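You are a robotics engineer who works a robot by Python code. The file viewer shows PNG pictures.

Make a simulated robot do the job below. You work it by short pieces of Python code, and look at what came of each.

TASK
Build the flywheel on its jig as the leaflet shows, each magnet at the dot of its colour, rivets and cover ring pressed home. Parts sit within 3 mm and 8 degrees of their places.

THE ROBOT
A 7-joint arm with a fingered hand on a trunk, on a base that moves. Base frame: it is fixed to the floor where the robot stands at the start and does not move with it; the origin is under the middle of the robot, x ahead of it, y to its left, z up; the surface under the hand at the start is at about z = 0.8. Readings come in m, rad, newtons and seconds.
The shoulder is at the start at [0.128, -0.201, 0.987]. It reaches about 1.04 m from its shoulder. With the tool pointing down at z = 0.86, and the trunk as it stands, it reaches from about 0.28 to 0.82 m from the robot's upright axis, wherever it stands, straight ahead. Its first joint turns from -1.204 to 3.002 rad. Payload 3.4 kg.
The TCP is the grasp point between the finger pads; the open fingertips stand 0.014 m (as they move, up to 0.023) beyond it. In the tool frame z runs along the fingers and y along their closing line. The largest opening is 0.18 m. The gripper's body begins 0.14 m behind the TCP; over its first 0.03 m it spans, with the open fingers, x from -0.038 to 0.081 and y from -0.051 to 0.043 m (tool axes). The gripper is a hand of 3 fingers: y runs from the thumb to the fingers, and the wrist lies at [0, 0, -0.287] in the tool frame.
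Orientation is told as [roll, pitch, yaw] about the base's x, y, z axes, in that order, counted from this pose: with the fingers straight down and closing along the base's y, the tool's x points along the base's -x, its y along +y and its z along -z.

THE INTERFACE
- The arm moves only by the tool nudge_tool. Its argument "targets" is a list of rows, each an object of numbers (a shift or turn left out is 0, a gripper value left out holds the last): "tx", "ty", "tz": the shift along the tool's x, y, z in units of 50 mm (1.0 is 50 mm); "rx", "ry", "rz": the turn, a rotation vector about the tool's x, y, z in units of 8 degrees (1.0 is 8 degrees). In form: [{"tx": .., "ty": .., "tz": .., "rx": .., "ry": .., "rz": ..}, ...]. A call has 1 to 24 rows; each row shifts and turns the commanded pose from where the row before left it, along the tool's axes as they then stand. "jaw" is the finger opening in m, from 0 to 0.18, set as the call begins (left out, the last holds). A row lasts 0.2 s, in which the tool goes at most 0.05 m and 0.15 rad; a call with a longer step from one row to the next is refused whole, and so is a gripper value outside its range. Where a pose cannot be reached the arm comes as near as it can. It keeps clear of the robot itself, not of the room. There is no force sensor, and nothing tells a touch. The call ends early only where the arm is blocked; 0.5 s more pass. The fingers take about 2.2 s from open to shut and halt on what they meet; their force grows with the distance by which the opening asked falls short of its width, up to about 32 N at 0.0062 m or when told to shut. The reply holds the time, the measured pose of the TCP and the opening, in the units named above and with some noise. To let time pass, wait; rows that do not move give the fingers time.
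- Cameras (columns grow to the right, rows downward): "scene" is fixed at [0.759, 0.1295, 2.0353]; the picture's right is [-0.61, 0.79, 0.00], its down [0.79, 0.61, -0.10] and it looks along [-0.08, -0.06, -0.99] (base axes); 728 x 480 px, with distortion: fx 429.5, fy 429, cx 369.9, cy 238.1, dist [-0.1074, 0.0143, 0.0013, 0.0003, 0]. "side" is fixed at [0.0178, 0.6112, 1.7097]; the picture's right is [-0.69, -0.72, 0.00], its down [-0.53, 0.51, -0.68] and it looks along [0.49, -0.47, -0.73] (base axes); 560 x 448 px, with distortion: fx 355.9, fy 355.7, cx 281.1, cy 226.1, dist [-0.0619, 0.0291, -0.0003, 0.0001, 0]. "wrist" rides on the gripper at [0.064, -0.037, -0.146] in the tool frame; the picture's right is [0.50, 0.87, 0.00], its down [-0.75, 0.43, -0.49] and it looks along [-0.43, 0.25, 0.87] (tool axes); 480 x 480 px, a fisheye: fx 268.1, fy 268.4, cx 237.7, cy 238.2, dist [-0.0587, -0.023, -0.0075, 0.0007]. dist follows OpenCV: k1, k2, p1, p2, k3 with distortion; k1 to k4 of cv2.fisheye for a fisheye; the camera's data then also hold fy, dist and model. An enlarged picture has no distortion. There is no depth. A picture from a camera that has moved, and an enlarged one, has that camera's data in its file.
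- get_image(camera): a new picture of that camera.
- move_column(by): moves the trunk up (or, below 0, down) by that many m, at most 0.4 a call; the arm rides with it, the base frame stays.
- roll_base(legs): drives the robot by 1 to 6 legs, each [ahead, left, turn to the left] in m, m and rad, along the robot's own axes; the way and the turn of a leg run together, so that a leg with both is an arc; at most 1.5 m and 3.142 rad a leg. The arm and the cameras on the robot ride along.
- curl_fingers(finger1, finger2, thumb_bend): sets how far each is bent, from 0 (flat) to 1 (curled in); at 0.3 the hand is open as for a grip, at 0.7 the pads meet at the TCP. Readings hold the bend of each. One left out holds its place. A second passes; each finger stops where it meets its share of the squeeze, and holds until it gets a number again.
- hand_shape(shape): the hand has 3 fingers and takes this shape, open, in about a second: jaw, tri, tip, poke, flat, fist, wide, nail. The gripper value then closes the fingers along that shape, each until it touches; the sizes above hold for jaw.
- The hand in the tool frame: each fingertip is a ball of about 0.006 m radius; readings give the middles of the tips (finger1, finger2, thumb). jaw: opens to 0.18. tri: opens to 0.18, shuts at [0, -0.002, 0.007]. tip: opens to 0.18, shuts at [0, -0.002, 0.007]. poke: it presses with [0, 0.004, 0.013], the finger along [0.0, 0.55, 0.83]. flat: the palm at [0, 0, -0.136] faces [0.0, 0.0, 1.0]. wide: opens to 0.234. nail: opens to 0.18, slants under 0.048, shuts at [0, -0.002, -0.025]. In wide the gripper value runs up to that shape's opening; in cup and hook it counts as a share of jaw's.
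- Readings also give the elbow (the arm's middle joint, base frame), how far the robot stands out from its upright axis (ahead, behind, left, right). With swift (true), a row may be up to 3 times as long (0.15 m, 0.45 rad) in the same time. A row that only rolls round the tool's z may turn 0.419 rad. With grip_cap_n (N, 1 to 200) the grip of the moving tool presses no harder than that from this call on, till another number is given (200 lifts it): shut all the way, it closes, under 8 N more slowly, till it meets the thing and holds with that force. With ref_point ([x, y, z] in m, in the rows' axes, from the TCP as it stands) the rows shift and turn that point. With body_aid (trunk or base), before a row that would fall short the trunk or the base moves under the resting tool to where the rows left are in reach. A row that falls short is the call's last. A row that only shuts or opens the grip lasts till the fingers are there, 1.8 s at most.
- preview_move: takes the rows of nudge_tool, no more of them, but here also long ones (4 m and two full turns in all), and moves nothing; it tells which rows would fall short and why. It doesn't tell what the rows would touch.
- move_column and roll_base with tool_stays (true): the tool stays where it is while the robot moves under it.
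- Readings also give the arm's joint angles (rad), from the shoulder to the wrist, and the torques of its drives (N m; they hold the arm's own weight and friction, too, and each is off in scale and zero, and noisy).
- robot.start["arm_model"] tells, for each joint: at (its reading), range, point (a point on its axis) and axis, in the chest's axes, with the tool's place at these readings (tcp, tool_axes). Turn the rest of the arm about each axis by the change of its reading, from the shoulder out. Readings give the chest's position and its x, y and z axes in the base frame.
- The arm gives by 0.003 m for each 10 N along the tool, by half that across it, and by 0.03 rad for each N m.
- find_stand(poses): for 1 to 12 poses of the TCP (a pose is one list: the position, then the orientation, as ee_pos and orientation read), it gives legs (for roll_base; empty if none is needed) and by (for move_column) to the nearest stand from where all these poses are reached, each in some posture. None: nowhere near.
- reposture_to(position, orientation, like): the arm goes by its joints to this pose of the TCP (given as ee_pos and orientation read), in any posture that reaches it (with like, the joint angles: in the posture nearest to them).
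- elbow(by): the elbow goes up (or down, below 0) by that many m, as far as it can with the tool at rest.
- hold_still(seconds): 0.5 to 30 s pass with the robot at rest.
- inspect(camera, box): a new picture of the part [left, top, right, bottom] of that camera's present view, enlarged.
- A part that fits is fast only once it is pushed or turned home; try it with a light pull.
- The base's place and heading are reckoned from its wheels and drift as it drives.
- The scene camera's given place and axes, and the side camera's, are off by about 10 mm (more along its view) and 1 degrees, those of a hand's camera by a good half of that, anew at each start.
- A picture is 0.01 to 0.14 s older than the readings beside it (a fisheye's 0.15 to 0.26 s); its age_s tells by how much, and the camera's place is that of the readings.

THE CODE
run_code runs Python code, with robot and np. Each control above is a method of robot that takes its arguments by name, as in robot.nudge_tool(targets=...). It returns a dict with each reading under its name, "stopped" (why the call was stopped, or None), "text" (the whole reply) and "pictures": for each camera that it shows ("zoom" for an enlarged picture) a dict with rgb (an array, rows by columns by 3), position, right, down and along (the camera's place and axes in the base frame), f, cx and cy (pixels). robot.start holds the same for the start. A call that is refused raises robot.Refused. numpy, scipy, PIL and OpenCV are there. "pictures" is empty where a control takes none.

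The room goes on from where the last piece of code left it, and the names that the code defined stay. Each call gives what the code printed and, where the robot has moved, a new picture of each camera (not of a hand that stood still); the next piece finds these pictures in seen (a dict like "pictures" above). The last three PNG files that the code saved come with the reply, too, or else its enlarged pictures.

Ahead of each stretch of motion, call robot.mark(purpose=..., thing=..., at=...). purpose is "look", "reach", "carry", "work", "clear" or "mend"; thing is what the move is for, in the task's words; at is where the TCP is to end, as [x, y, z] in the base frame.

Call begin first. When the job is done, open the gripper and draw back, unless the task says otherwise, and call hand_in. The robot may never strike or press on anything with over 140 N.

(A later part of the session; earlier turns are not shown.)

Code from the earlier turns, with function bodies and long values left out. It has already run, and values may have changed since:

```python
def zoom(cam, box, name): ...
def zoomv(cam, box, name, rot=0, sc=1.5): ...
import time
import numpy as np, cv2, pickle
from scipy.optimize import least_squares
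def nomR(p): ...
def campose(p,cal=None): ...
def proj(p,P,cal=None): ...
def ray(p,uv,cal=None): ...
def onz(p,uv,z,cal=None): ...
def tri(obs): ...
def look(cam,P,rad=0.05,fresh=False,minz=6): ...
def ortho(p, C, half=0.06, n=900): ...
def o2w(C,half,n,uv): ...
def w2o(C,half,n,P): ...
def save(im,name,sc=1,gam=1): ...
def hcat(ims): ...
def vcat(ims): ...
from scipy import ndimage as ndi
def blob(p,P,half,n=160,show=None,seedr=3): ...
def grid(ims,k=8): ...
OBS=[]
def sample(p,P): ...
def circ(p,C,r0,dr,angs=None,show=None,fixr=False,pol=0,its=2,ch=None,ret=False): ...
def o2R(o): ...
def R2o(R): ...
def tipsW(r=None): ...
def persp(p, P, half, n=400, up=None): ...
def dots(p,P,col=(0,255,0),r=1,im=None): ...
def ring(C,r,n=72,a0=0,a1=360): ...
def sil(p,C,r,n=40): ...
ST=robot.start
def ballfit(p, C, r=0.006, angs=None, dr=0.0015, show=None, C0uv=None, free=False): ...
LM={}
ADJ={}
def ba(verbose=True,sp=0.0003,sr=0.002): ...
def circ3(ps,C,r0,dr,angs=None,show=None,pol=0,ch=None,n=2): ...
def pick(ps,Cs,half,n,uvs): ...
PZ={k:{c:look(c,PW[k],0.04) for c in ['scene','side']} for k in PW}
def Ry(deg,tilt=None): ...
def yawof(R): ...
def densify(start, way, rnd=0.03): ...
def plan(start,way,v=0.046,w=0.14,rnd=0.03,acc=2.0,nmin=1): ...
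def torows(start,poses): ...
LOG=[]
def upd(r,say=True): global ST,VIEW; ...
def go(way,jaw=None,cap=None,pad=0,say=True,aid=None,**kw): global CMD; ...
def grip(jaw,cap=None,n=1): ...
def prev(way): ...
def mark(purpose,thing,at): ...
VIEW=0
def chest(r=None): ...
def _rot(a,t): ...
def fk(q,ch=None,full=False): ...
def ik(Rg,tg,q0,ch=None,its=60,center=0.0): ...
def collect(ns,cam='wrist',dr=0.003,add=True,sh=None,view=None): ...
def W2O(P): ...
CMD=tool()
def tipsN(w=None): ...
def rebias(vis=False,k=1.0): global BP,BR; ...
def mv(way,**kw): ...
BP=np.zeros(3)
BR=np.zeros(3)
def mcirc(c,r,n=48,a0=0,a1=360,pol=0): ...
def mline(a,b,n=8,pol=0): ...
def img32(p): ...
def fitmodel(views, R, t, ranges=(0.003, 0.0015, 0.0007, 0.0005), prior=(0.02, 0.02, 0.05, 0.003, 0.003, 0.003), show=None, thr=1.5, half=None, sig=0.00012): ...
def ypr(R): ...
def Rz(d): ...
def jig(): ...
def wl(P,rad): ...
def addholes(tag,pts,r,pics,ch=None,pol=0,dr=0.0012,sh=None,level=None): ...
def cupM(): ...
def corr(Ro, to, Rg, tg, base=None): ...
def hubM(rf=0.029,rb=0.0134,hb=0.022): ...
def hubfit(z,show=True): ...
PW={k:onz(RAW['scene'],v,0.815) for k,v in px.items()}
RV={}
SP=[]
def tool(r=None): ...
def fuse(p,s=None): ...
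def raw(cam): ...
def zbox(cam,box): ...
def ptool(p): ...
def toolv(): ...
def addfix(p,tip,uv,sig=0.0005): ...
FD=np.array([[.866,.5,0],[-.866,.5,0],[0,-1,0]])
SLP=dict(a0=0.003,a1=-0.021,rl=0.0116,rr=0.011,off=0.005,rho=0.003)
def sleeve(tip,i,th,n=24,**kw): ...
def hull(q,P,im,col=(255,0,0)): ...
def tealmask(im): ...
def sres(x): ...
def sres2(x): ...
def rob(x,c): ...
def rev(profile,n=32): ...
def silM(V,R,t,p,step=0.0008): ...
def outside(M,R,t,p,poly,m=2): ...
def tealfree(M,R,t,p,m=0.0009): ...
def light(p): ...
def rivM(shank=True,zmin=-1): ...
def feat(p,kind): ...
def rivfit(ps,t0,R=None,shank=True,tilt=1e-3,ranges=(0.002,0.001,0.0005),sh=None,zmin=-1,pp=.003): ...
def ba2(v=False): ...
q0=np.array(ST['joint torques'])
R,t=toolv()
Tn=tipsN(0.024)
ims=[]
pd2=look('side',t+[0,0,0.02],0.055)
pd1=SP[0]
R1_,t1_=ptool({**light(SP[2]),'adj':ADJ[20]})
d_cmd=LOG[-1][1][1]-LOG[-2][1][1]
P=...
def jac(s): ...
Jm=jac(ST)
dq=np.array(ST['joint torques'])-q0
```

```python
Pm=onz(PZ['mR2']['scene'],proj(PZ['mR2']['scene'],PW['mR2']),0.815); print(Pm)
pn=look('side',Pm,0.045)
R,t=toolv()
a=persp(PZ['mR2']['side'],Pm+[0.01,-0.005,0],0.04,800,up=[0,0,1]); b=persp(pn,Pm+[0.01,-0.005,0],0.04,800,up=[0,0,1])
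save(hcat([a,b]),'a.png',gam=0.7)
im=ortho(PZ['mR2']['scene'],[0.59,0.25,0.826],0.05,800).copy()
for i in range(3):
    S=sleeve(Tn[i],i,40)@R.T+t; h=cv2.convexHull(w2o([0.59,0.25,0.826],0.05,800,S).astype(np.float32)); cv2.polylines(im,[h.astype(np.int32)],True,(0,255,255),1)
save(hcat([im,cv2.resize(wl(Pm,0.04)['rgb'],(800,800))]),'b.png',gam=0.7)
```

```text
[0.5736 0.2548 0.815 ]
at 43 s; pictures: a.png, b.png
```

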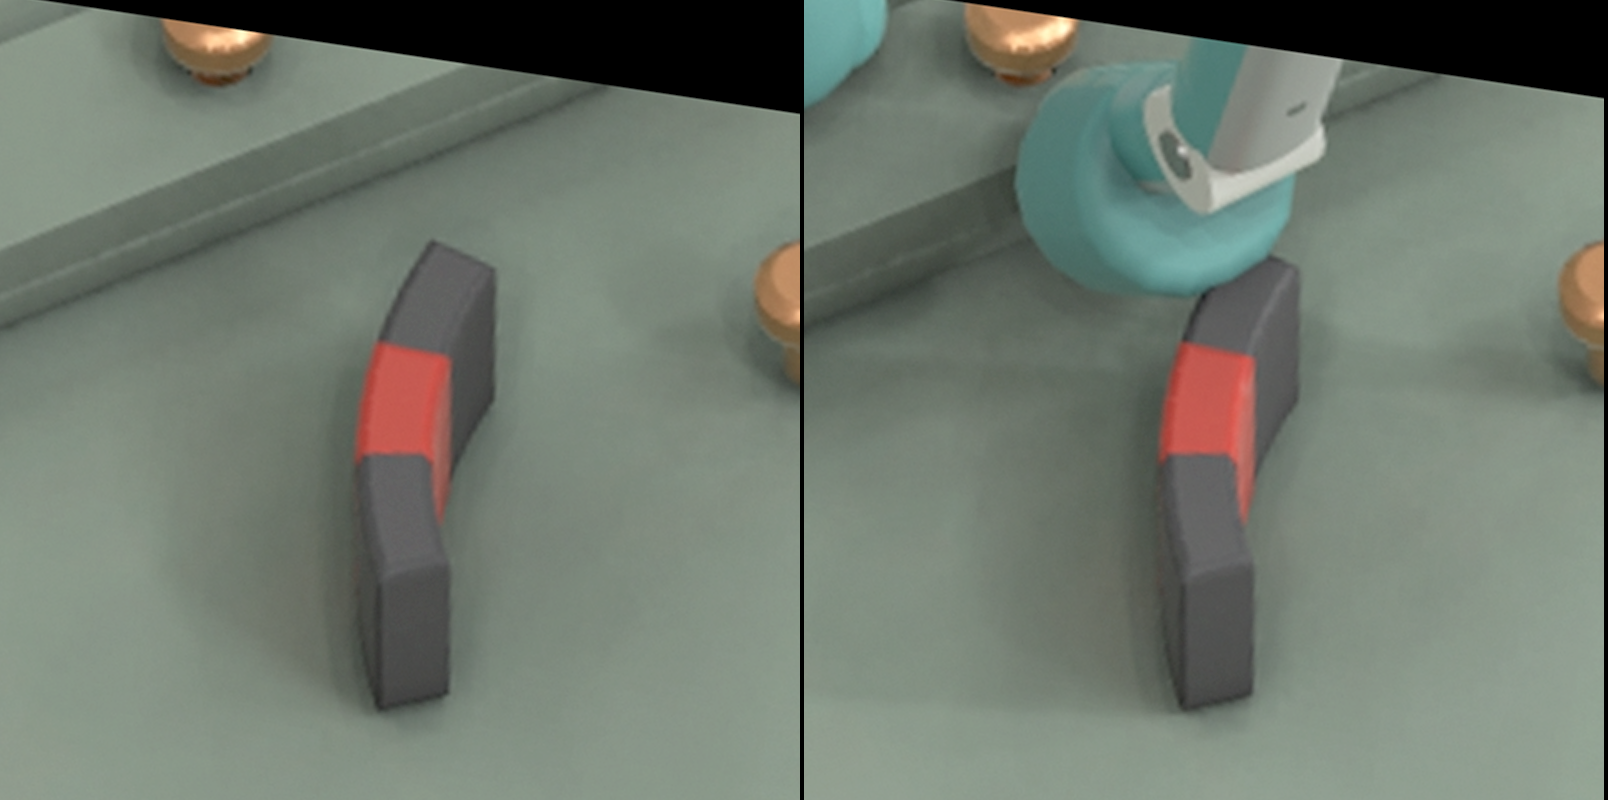

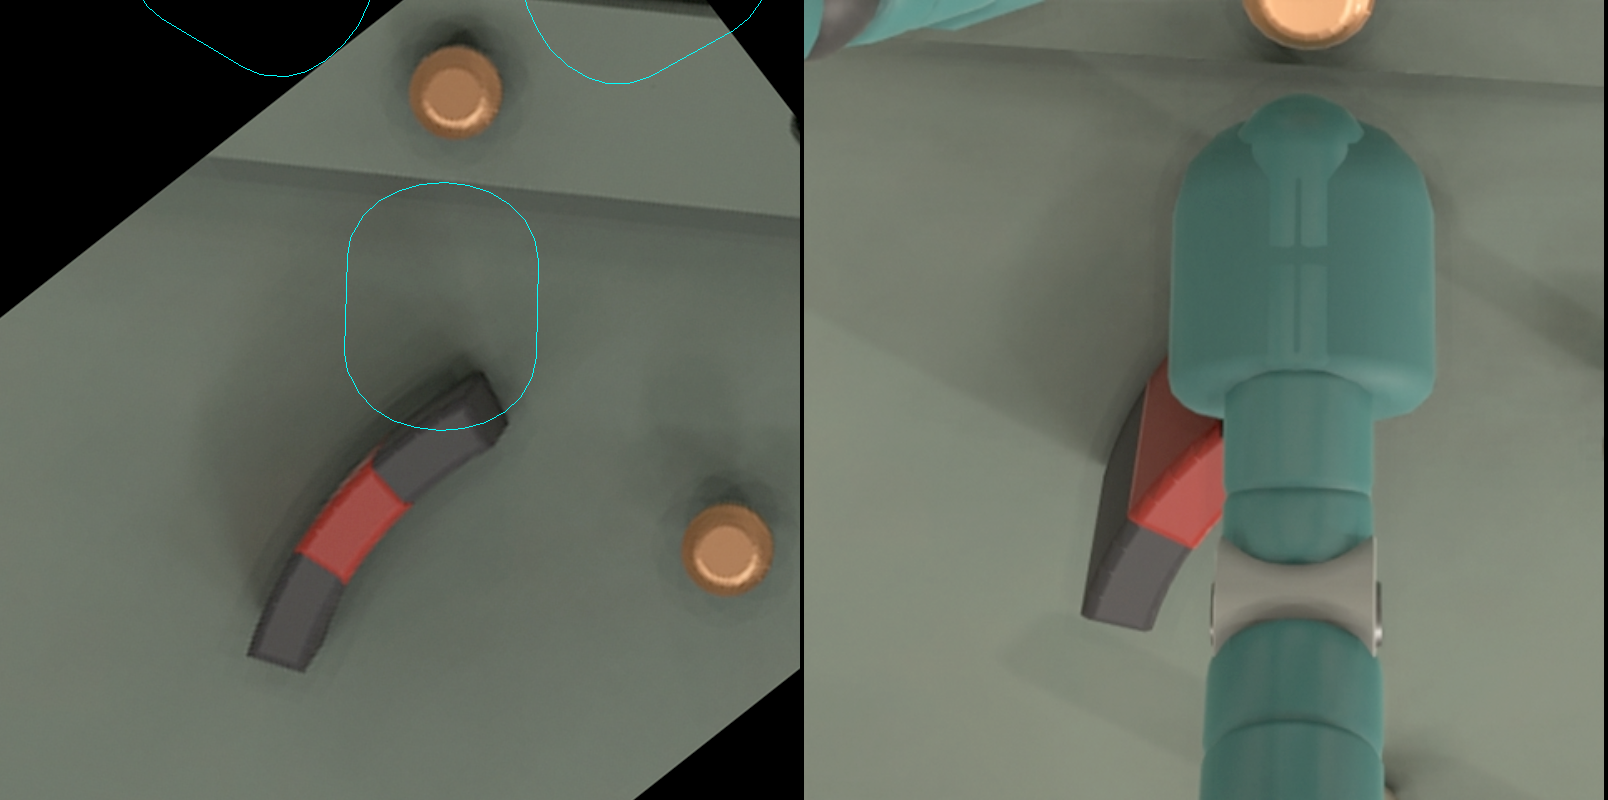

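```python
q0=np.array(ST['joint torques']); tA=toolv()[1]; pdA=pd2; RA=toolv()[0]
d_cmd=np.array([-0.0012,-0.001,-0.003])
r=go([(CMD[1]+d_cmd,CMD[0],0.1)])
print(np.array(ST['joint torques'])-q0, np.linalg.lstsq(-jac(ST)[:3].T,np.array(ST['joint torques'])-q0,rcond=None)[0])
pdB=look('side',tA+[0,0,0.02],0.055)
def fshift(pa,pb,Ps,d):
    for P1 in Ps:
        a=persp(pa,P1,0.016,320,up=[0,0,1]); b=persp(pb,P1+d,0.024,480,up=[0,0,1])
        m=tealmask(a['rgb']).astype(np.uint8); m=cv2.dilate(m,np.ones((7,7),np.uint8))
        g=lambda im:np.dstack([im.astype(np.float32)[...,1],100*tealmask(im).astype(np.float32)])
        res=cv2.matchTemplate(g(b['rgb']),g(a['rgb']),cv2.TM_SQDIFF,mask=np.dstack([m,m]).astype(np.float32)); y,x=np.unravel_index(res.argmin(),res.shape)
        print('image shift beyond commanded, mm (right,down)',(x-80)*0.1,(y-80)*0.1,' commanded',d@b['right']*1000,d@b['down']*1000)
fshift(pdA,pdB,[RA@(Tn[i]+FD[i]*0.012+[0,0,-0.008])+tA for i in range(3)],d_cmd)
save(hcat([persp(p,tA,0.045,900,up=[0,0,1]) for p in (pdA,pdB)]),'a.png',gam=0.8)
```

```text
t=43.3 pos [0.6297 0.2438 0.8334] yaw 148.80 | err mm [0.4 1.1 8. ] mrad [-3.3 -2.3  0.6] w 0.0242 stop None
   q [1.798, 0.04, -1.724, 1.304, -1.452, 1.452, 0.225] tips [[15.8, 8.8, 6.4], [-15.9, 8.9, 7.6], [0.4, -18.3, 5.9]] bend [0.65, 0.65, 0.64]
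[-1.86  1.8  -1.79  0.73 -0.18  0.09 -0.08] [0.4727 2.8835 3.0533]
image shift beyond commanded, mm (right,down) -1.4000000000000001 -2.3000000000000003  commanded 1.487570498582573 2.30396753867978
image shift beyond commanded, mm (right,down) -1.3 -2.0  commanded 1.4883384091118972 2.2293209618539795
image shift beyond commanded, mm (right,down) -1.3 -2.1  commanded 1.4547854007308585 2.340448544858295
at 43 s; pictures: scene, wrist, side, a.png
```

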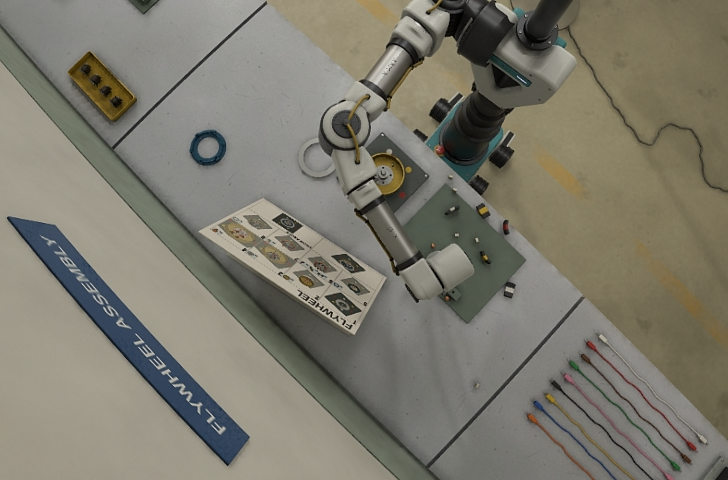

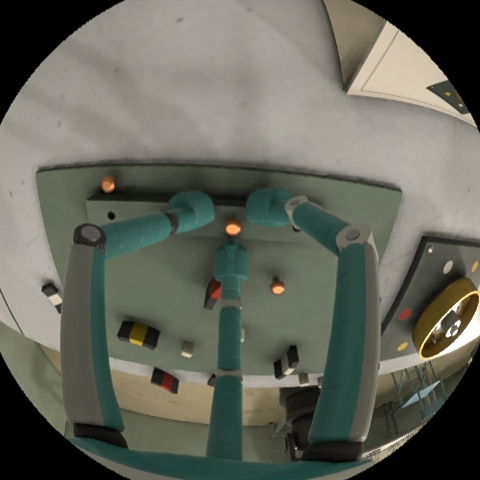

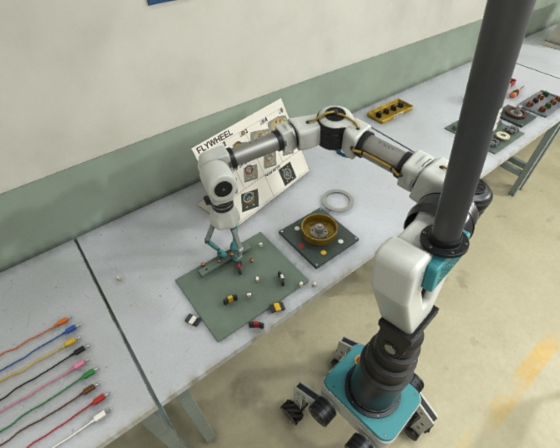

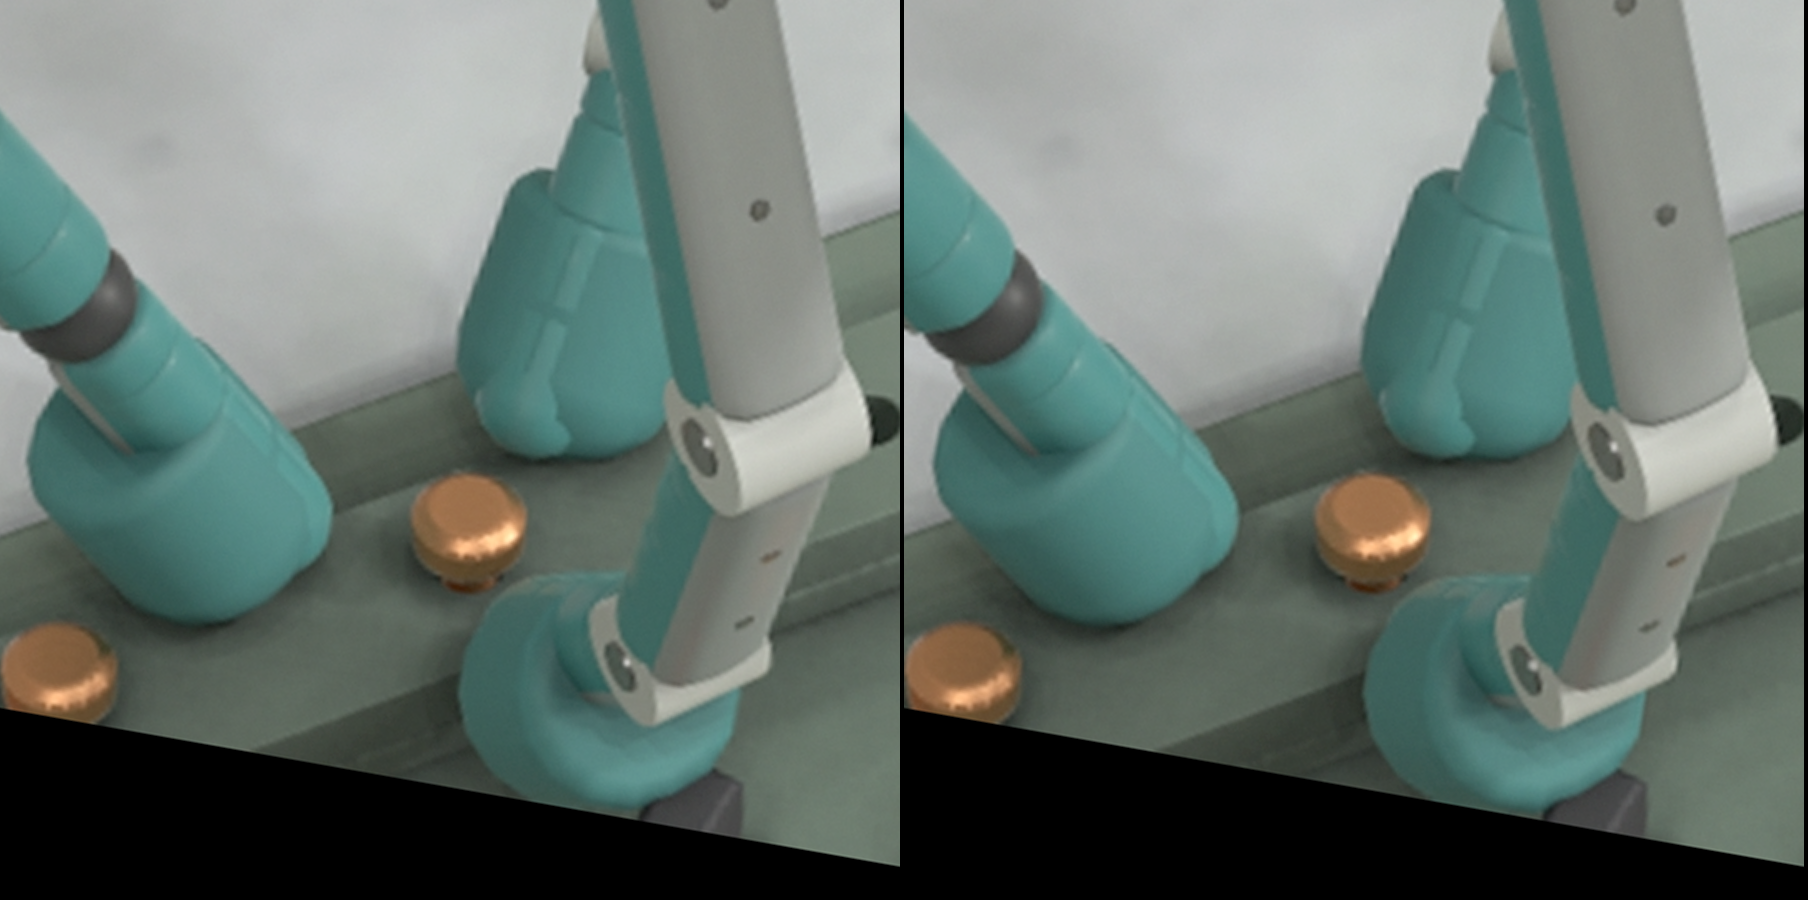

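```python
lib14=r'''
FD=np.array([[.866,.5,0],[-.866,.5,0],[0,-1,0]])
def sleeve(tip,i,th,n=24,**kw):
    d={**SLP,**kw}; a0,a1,rl,rr,off,rho,rho1,ra=[d[k] for k in ('a0','a1','rl','rr','off','rho','rho1','ra')]
    o=FD[i]; z=np.array([0,0,1.]); c,s=np.cos(np.radians(th)),np.sin(np.radians(th))
    ax=z*c-o*s; out=o*c+z*s; lat=np.cross(ax,out); a=np.linspace(0,2*np.pi,n,endpoint=False); L=[]
    for ph in np.radians([0,22,45,67,90]):
        for A,rh,ah,sg in ((a0,rho,ra,1),(a1,rho1,rho1,-1)):
            e=rh-rh*np.cos(ph); U=(rr-e)*np.cos(a)[:,None]*out+(rl-e)*np.sin(a)[:,None]*lat
            L.append(tip+out*off+ax*(A-sg*ah+sg*ah*np.sin(ph))+U)
    return np.vstack(L)
def hull(q,P,im,col=(255,0,0)):
    uv=proj(q,P).astype(np.float32); h=cv2.convexHull(uv)
    cv2.polylines(im,[np.round(h*8).astype(np.int32)],True,col,1,cv2.LINE_AA,3); return im
'''
open('lib14.py','w').write(lib14); exec(lib14)
SLP=dict(a0=0.003,a1=-0.0205,rl=0.0118,rr=0.0118,off=0.0058,rho=0.004,rho1=0.0025,ra=0.004)
pw0=SP[2]; pw0['adj']=ADJ[20]; R,t=ptool(pw0)
QS=[persp(SP[0],t,0.055,900,up=[0,0,1]),persp(pw0,t,0.055,900,up=[0,0,1])]
BALL=rev([(0.006*np.cos(a),0.006*np.sin(a)) for a in np.radians(np.arange(-80,81,20))],16)
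# hand-picked silhouette arcs: centre (px), angle range (deg, image, 0=right, 90=down)
sel=[(0,2,(205,490),[(-60,200)]),(0,0,(520,350),[(40,235)]),(0,1,(560,640),[(20,235)]),(1,0,(270,590),[(-120,135)]),(1,2,(650,550),[(-15,245)]),(1,1,(425,290),[(120,225),(-50,-20)])]
pts=[]
for qi,i,c,rg in sel:
    m=tealmask(QS[qi]['rgb']); m=cv2.morphologyEx(m.astype(np.uint8),cv2.MORPH_OPEN,np.ones((5,5),np.uint8)); L=[]
    for a0,a1 in rg:
        for a in np.radians(np.arange(a0,a1,3)):
            s=np.arange(60,170,0.5); v=ndi.map_coordinates(m.astype(float),[c[1]+s*np.sin(a),c[0]+s*np.cos(a)],order=1); k=np.where(v<0.5)[0]
            if len(k) and k[0]>0: L.append((c[0]+s[k[0]]*np.cos(a),c[1]+s[k[0]]*np.sin(a)))
    pts.append((qi,i,np.array(L)))
A=np.linspace(0,2*np.pi,180,endpoint=False); N=np.stack([np.cos(A),np.sin(A)],1)
keys=('a0','a1','rl','rr','off','rho','ra')
def fm(x,qi,i):
    tip=Tn[i]+x[9:12]/1000*(qi==0)+x[12:15]/1000*(qi==1)
    return np.vstack([sleeve(tip,i,x[0] if i<2 else x[1],n=48,**dict(zip(keys,x[2:9]/1000))),BALL+tip])@R.T+t
def rob(x,c):
    r=np.concatenate([(C@N.T-(proj(QS[qi],fm(x,qi,i))@N.T).max(0)).max(1) for qi,i,C in pts])
    return np.concatenate([np.sign(r)*c*np.sqrt(np.log1p((r/c)**2)),x[9:12]*2,x[12:15]*8])
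x=np.array([42,35,3,-20.5,11.8,11.8,5.8,4,4,0,0,0,0,0,0.])
for c in (8,3,1.5): x=least_squares(rob,x,args=(c,)).x
print(x); SLP.update(dict(zip(keys,x[2:9]/1000))); TH=[x[0],x[0],x[1]]; ims=[q['rgb'].copy() for q in QS]
for qi,i,C in pts:
    hull(QS[qi],fm(x,qi,i),ims[qi])
    for c in C: cv2.circle(ims[qi],(int(c[0]),int(c[1])),1,(255,255,0),-1)
for i in (1,2):
    S=sleeve(Tn[i],i,TH[i])-Tn[i]; k=S[:,2].argmax(); print('lowest',S[k,2],S[k]@FD[i],'outermost',(S@FD[i]).max())
save(hcat(ims),'a.png',gam=0.8)
```

```text
[ 43.9305  29.4347   3.5942 -21.2224  11.7355  11.4521   5.1858   5.8167   8.3266  -1.012   -3.3295   0.6102   0.0232   0.3468   0.22  ]
lowest 0.011196181860554405 0.007395373695522089 outermost 0.025669615568355206
lowest 0.008988546969802138 0.00996277455817103 outermost 0.023992683936007626
at 43 s; pictures: a.png
```

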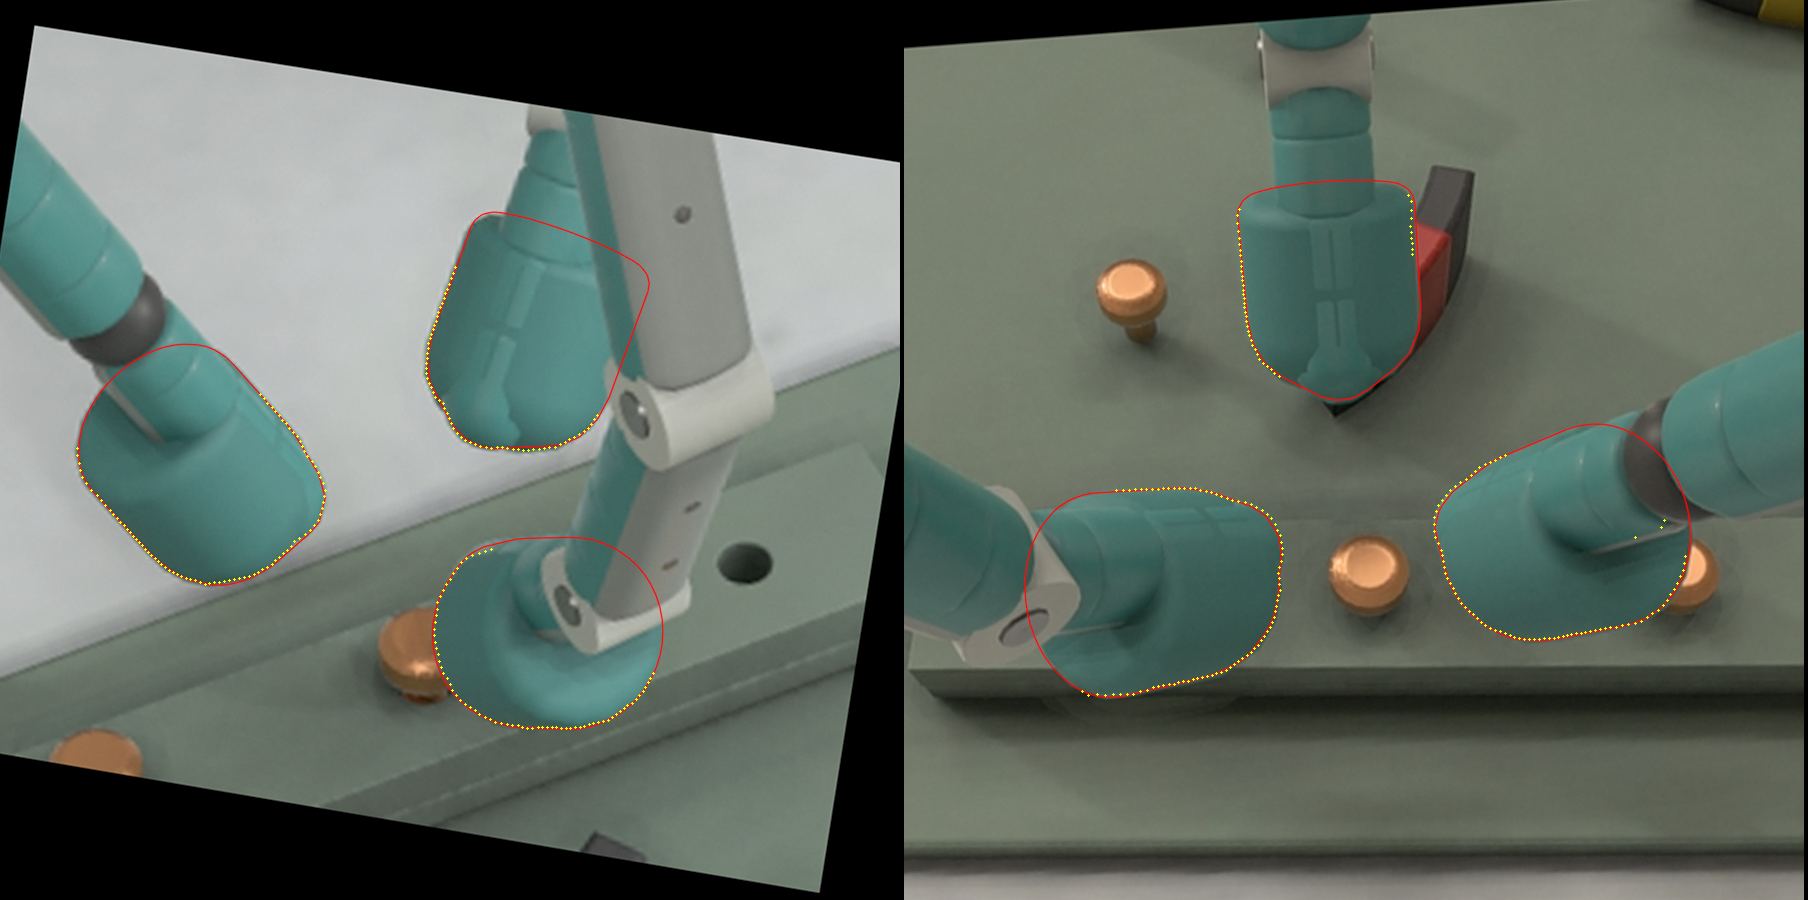

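```python
OBS[:]=[o for o in OBS if not(o[4]==21)]; ADJ.pop(21,None); ba2()
J,JY,JR=jig(); print(J,JY,JR,LM['k1'],LM['k4'])
k='mY2'; P=onz(PZ[k]['scene'],proj(PZ[k]['scene'],PW[k]),0.826)
def gridim(im,C,half,n,step=0.005):
    im=im.copy()
    for a in np.arange(np.ceil((C[0]-half)/step),np.floor((C[0]+half)/step)+1)*step:
        for b in np.arange(np.ceil((C[1]-half)/step),np.floor((C[1]+half)/step)+1)*step:
            q=w2o(C,half,n,[a,b,0]); cv2.circle(im,(int(round(q[0])),int(round(q[1]))),1,(0,255,0),-1)
    return im
print(P)
save(hcat([ortho(PZ[k][c],P,0.032,800) for c in ('scene','side')]),'a.png',gam=0.55)
k='s4'; P4=onz(PZ[k]['scene'],proj(PZ[k]['scene'],PW[k]),0.819); print(P4)
ims=[]
for k in ['s4','s3','s5']:
    Pk=onz(PZ[k]['scene'],proj(PZ[k]['scene'],PW[k]),0.819); print(k,Pk)
    ims+=[ortho(PZ[k][c],Pk,0.016,400) for c in ('scene','side')]+[ortho(wl(Pk,0.02),Pk,0.016,400)]
save(grid(ims,3),'b.png',gam=0.8)
```

```text
[ 0.5    -0.0232  0.8116] -5.917318197641895 0.07620194293211169 [0.6378 0.3332 0.8183] [0.6238 0.1986 0.8183]
[0.5057 0.3422 0.826 ]
[0.4799 0.2968 0.819 ]
s4 [0.4799 0.2968 0.819 ]
s3 [0.5056 0.2414 0.819 ]
s5 [0.5989 0.146  0.819 ]
at 43 s; pictures: a.png, b.png
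```

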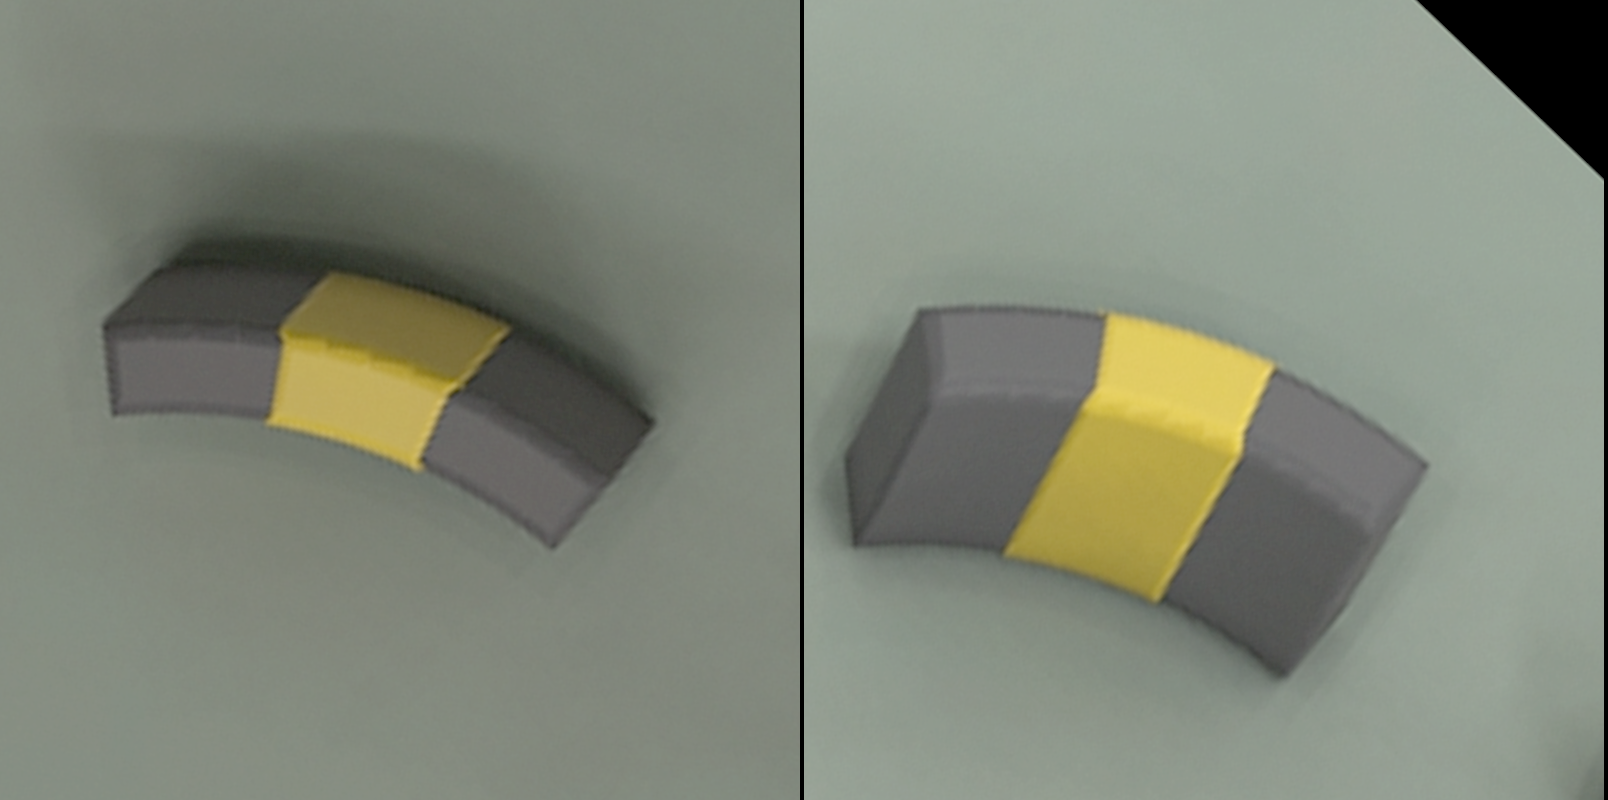

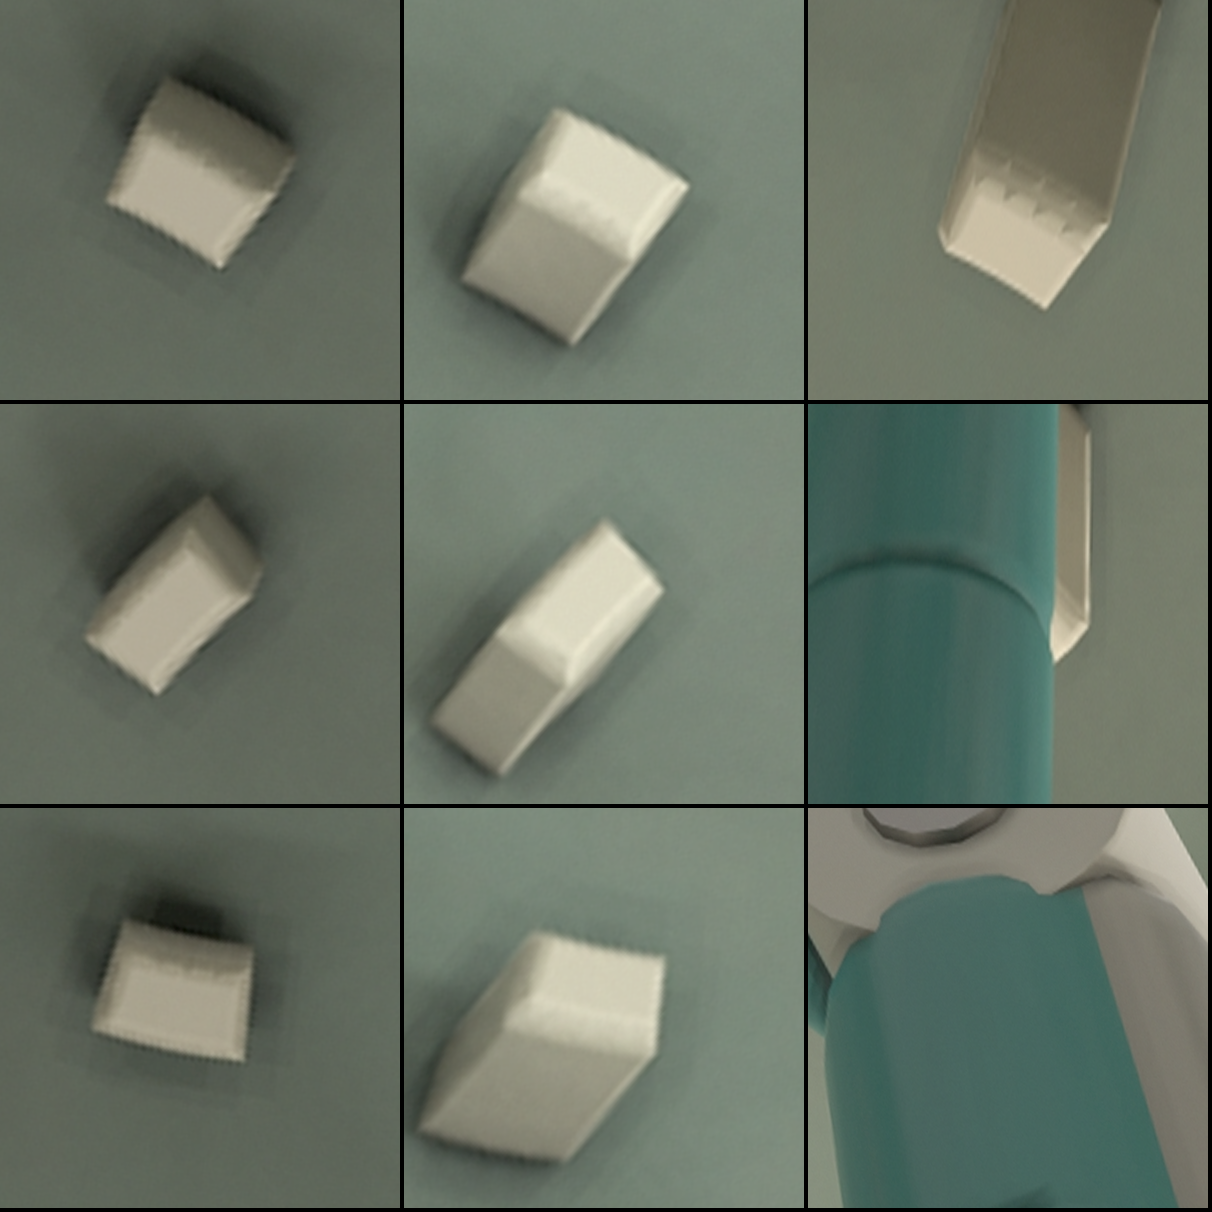

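```python
lib18=r'''
def sector(ri,ro,ha,levels,n=6):
    # frame: origin mid-thickness at the top centre, x outward; levels: (z, radial inset, side inset)
    rm=(ri+ro)/2; V=[]
    for z,e,es in levels:
        for r,sg in ((ro-e,1),(ri+e,-1)):
            a=sg*np.linspace(-1,1,n+1)*(np.radians(ha)-es/r); V.append(np.stack([r*np.cos(a)-rm,r*np.sin(a),np.full(n+1,z)],1))
    V=np.vstack(V); m=2*n+2; F=[]
    for l in range(len(levels)-1):
        for i in range(m): F.append((l*m+i,(l+1)*m+i,(l+1)*m+(i+1)%m,l*m+(i+1)%m))
    b=(len(levels)-1)*m
    for i in range(n): F.append((i,i+1,m-2-i,m-1-i)); F.append((b+m-1-i,b+m-2-i,b+i+1,b+i))
    F=np.array(F); E={}
    for fi,f in enumerate(F):
        for a,c in zip(f,np.roll(f,-1)): E.setdefault((min(a,c),max(a,c)),[]).append(fi)
    Nn=np.cross(V[F[:,2]]-V[F[:,0]],V[F[:,3]]-V[F[:,1]])
    return dict(V=V,F=F,E=np.array(list(E.keys())),EF=np.array(list(E.values())),N=Nn,C=V[F].mean(1),m=m,n=n)
def meshM(ms,band=False,step=0.0008,zmin=-1,mask=None):
    def f(R,t,p):
        V=ms['V']; cam=R.T@(campose(p)[1]-t); fr=((cam-ms['C'])*ms['N']).sum(1)>0
        E=ms['E']; sil=fr[ms['EF'][:,0]]!=fr[ms['EF'][:,1]]
        mk=lambda EE:np.vstack([mline(V[a],V[b],max(1,int(round(np.linalg.norm(V[a]-V[b])/step)))) for a,b in EE])
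        M=mk(E[sil]); uv=proj(p,V@R.T+t); lo=uv.min(0); sc=300/(uv.max(0)-lo).max(); im=np.zeros((320,320),np.uint8)
        for q in ms['F']: cv2.fillConvexPoly(im,np.round(((uv[q]-lo)*sc+10)*8).astype(np.int32),1,8,3)
        D=cv2.distanceTransform(im,cv2.DIST_L2,3); u=np.round((proj(p,M[:,:3]@R.T+t)-lo)*sc+10).astype(int)
        M=M[D[u[:,1],u[:,0]]<2.5]
        if band:
            n,m=ms['n'],ms['m']; col=np.where(E%m<=n,E%m,m-1-E%m)
            k=(col[:,0]==col[:,1])&np.isin(col[:,0],(n//3,2*n//3))&fr[ms['EF'][:,0]]&fr[ms['EF'][:,1]]
            if k.any(): M=np.vstack([M,mk(E[k])])
        M=M[(M[:,:3]@R.T+t)[:,2]>zmin]
        if mask is not None: M=M[mask(M[:,:3]@R.T+t,p)]
        return tealfree(M,R,t,p)
    return f
def magmesh(ri=0.0472,ro=0.0545,ha=23,h=0.022,c=0.0008,cb=0.0008,hb=0.0008):
    return sector(ri,ro,ha,[(0,c,c),(-c,0,0),(-h+hb,0,0),(-h,cb,cb)],6)
def spmesh(ri=0.0472,ro=0.0545,ha=6.5,h=0.014,c=0.001,cb=0.001,hb=0.003):
    return sector(ri,ro,ha,[(0,c,c),(-c,0,0),(-h+hb,0,0),(-h,cb,cb)],3)
def edgepts(p,M,R,t,dr,thr=1.0):
    P=M[:,:3]@R.T+t; T=M[:,3:6]@R.T; uv=proj(p,P); tg=proj(p,P+1e-4*T)-uv; tg/=np.linalg.norm(tg,axis=1,keepdims=True)+1e-12; n=np.stack([tg[:,1],-tg[:,0]],1)
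    k=p['f']/((P-campose(p)[1])@campose(p)[0][:,2]); s=np.linspace(-1,1,41); L=np.maximum(dr*k,2.5)
    Q=(uv[:,None,:]+n[:,None,:]*(s[None,:]*L[:,None])[...,None]).astype(np.float32); v=cv2.remap(img32(p),Q[...,0],Q[...,1],cv2.INTER_CUBIC,borderMode=cv2.BORDER_REPLICATE)
    m=np.linalg.norm(ndi.gaussian_filter1d(v,1.5,axis=1,order=1,mode='nearest'),axis=-1); j=m.argmax(1)
    return s[j]*L/k
'''
open('lib18.py','w').write(lib18); exec(lib18)
from scipy.optimize import minimize
def score(ms,items,band):
    tot=[]
    for ps,R,t in items:
        for p in ps:
            d=edgepts(p,meshM(ms,band)(R,t,p),R,t,0.001); tot.append(np.log1p((d/0.0002)**2))
    return np.concatenate(tot).mean()
def gam(p,g=0.6):
    q=dict(p); q['_f']=(255*(p['rgb']/255.)**g).astype(np.float32); return q
OBJ={}
init={'mY2':(P+[0.0,0.001,0],-20),'mR2':([0.5755,0.2555,0.826],45)}
sh=[]; ms=magmesh()
for k,(t0,y) in init.items():
    ps=[gam(PZ[k][c]) for c in ('scene','side')]
    a=fitmodel([(p,meshM(ms,True)) for p in ps],Rz(y),np.array(t0),ranges=(0.003,0.002,0.001,0.0006),prior=(1e-3,1e-3,0.1,.003,.003,.003),show=sh,thr=0.7); print(k,a[1],ypr(a[0]),a[3]); OBJ[k]=a[:2]
save(grid([cv2.resize(s,(480,480)) for s in sh],4),'a.png',gam=0.6)
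```

```text
mY2 [0.5065 0.3451 0.8287] yaw -17.10 tilt(x,y) 0.06 0.01 0.4359504132231405
mR2 [0.5752 0.2561 0.8288] yaw 49.82 tilt(x,y) 0.05 0.07 0.5010309278350515
at 43 s; pictures: a.png
```

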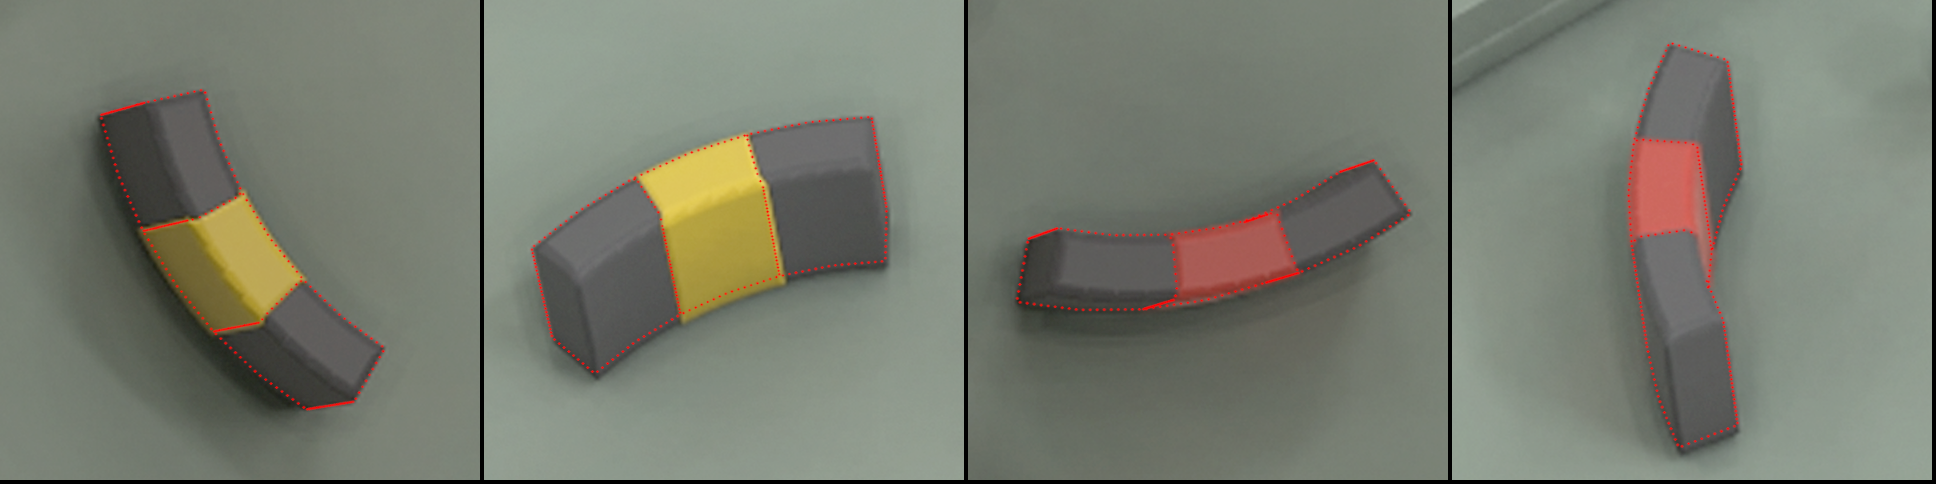

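```python
def tune(mk,par,steps,names_,pics,band,rounds=2):
    for rd in range(rounds):
        for key,st in steps.items():
            best=None
            for d in (-1,0,1):
                q={**par,key:par[key]+d*st/(rd+1)}; ms=mk(**q); items=[]
                for k in names_:
                    a=fitmodel([(p,meshM(ms,band)) for p in pics[k]],*OBJ[k],ranges=(0.0008,0.0006),prior=(1e-3,1e-3,0.1,.003,.003,.003),thr=0.7); items.append((pics[k],a[0],a[1]))
                s=score(ms,items,band)
                if best is None or s<best[0]: best=(s,q,items)
            par=best[1]
            for k,it in zip(names_,best[2]): OBJ[k]=it[1:]
        print(best[0],par)
    return par
PIC={k:[gam(PZ[k][c]) for c in ('scene','side')] for k in PZ}
t0_=time.time()
MP=tune(magmesh,dict(ri=0.0472,ro=0.0545,ha=23,h=0.0235,c=0.0008,cb=0.0008,hb=0.0008),dict(h=0.0008,ha=0.3,ri=0.0002,c=0.0003,cb=0.0003),['mY2','mR2'],PIC,True)
print(time.time()-t0_,OBJ)
sh=[]; ms=spmesh()
def o2(k,uv,z): 
    Pk=onz(PZ[k]['scene'],proj(PZ[k]['scene'],PW[k]),0.819); return onz(PZ[k]['scene'],proj(PZ[k]['scene'],o2w(Pk,0.016,400,uv)),z)
for k,uv,y in [('s4',(182,202),-30),('s3',(168,205),45),('s5',(172,208),173)]:
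    a=fitmodel([(p,meshM(ms)) for p in PIC[k]],Rz(y),o2(k,uv,0.8195),ranges=(0.002,0.001,0.0006),prior=(1e-3,1e-3,0.1,.003,.003,.003),show=sh,thr=0.7); print(k,a[1],ypr(a[0]),a[3]); OBJ[k]=a[:2]
save(grid([cv2.resize(s,(320,320)) for s in sh],6),'a.png',gam=0.8)
```

```text
0.6432948634428146 {'ri': 0.047, 'ro': 0.0545, 'ha': 23.0, 'h': 0.0243, 'c': 0.0011, 'cb': 0.0008, 'hb': 0.0008}
0.6164988738468045 {'ri': 0.0469, 'ro': 0.0545, 'ha': 23.15, 'h': 0.023899999999999998, 'c': 0.00125, 'cb': 0.0006500000000000001, 'hb': 0.0008}
3.9428303241729736 {'mY2': (array([[ 0.9556,  0.2946,  0.0027],
       [-0.2946,  0.9556,  0.0051],
       [-0.0011, -0.0057,  1.    ]]), array([0.5066, 0.345 , 0.8289])), 'mR2': (array([[ 0.6442, -0.7649, -0.0032],
       [ 0.7649,  0.6442, -0.0031],
       [ 0.0045, -0.0004,  1.    ]]), array([0.5752, 0.2561, 0.8289]))}
s4 [0.4804 0.2978 0.8195] yaw -30.69 tilt(x,y) 0.00 0.04 0.5804195804195804
s3 [0.5048 0.2439 0.8195] yaw 45.31 tilt(x,y) -0.00 0.01 0.5833333333333334
s5 [0.599  0.1479 0.8193] yaw 167.88 tilt(x,y) -0.02 -0.03 0.5869565217391305
at 43 s; pictures: a.png
```

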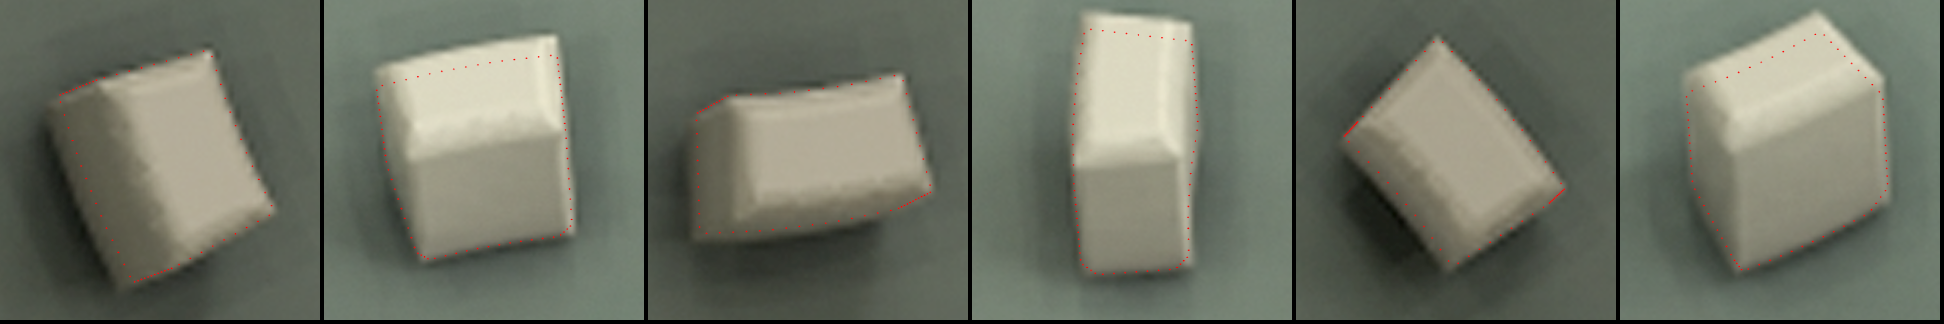

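```python
for k in ['s4','s3','s5']: OBJ[k]=(OBJ[k][0],OBJ[k][1]+[0,0,0.001])
SPP=tune(spmesh,dict(ri=0.0471,ro=0.0545,ha=6.5,h=0.016,c=0.001,cb=0.0008,hb=0.001),dict(h=0.0008,ha=0.2,ri=0.0002,c=0.0003,cb=0.0003),['s4','s3','s5'],PIC,False,3)
MP=dict(ri=0.047,ro=0.0545,ha=23.1,h=0.024,c=0.0011,cb=0.0009,hb=0.0009); MM=magmesh(**MP); SM=spmesh(**SPP)
def copyc(k,z,cols):
    p=PZ[k]['scene']; C=onz(p,proj(p,PW[k]),z); im=ortho(p,C,0.03,300).astype(float); m=cols(im); lab,n=ndi.label(m); s=ndi.sum(m,lab,range(1,n+1)); 
    cms=ndi.center_of_mass(m,lab,range(1,n+1)); j=min(range(n),key=lambda i:np.hypot(cms[i][0]-150,cms[i][1]-150)+(1e3 if s[i]<300 else 0)); return o2w(C,0.03,300,cms[j][::-1])
sh=[]
def scan(k,ms,t0,band,ys=range(0,360,15)):
    out=[]
    for y in ys:
        try:
            a=fitmodel([(p,meshM(ms,band)) for p in PIC[k]],Rz(y),t0,ranges=(0.003,0.0015,0.0008,0.0006),prior=(1e-3,1e-3,0.2,.003,.003,.001),thr=0.7); out.append((score(ms,[(PIC[k],a[0],a[1])],band),a))
        except Exception as e: pass
    out.sort(key=lambda o:o[0]); a=out[0][1]
    alt=[o[0] for o in out if o[1][0][:,0]@a[0][:,0]<-0.8]
    a=fitmodel([(p,meshM(ms,band)) for p in PIC[k]],a[0],a[1],ranges=(0.0006,),prior=(1e-3,1e-3,0.2,.003,.003,.003),thr=0.7,show=sh); OBJ[k]=a[:2]; print(k,a[1],ypr(a[0]),'score %.2f'%out[0][0],'flipped',np.round(alt[:1],2))
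beige=lambda im:(im[...,0]>140)&(im[...,0]-im[...,2]>14)
for k,z in [('s1',0.8172),('s2',0.8205),('s3',0.8205),('s4',0.8205),('s5',0.8205),('s6',0.8172)]:
    scan(k,SM,copyc(k,z,beige) if k not in OBJ else OBJ[k][1],False,range(0,360,20))
scan('mW1',MM,copyc('mW1',0.8288,beige),True,range(200,260,15))
scan('mR1',MM,copyc('mR1',0.8255,lambda im:(im[...,0]>125)&(im[...,1]<80)),True,range(-70,-20,15))
save(grid([cv2.resize(s,(240,240)) for s in sh],8),'a.png',gam=0.8)
```

```text
0.4104352504229675 {'ri': 0.046900000000000004, 'ro': 0.0545, 'ha': 6.5, 'h': 0.0152, 'c': 0.0007000000000000001, 'cb': 0.0008, 'hb': 0.001}
0.3916257019235819 {'ri': 0.04700000000000001, 'ro': 0.0545, 'ha': 6.5, 'h': 0.0152, 'c': 0.0007000000000000001, 'cb': 0.0006500000000000001, 'hb': 0.001}
0.38336361510907685 {'ri': 0.04700000000000001, 'ro': 0.0545, 'ha': 6.5, 'h': 0.0152, 'c': 0.0006000000000000001, 'cb': 0.0006500000000000001, 'hb': 0.001}
s1 [0.3785 0.1299 0.8154] yaw 18.95 tilt(x,y) -0.03 -0.06 score 1.04 flipped [1.27]
s2 [0.4037 0.1618 0.8205] yaw 7.78 tilt(x,y) -0.03 -0.01 score 0.57 flipped [1.12]
s3 [0.5051 0.2437 0.8208] yaw 46.53 tilt(x,y) 0.01 -0.04 score 0.58 flipped [1.2]
s4 [0.4808 0.2975 0.8207] yaw -30.45 tilt(x,y) 0.05 0.10 score 0.42 flipped [1.16]
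s5 [0.5993 0.1478 0.8207] yaw 167.94 tilt(x,y) 0.01 -0.04 score 0.19 flipped [0.92]
s6 [0.8012 0.5456 0.8143] yaw 106.38 tilt(x,y) -0.00 -0.02 score 0.73 flipped [0.99]
mW1 [0.455  0.1893 0.8297] yaw -114.80 tilt(x,y) -0.05 -0.05 score 0.75 flipped []
mR1 [0.3981 0.3418 0.8233] yaw -48.50 tilt(x,y) 0.15 0.02 score 0.68 flipped []
at 43 s; pictures: a.png
```

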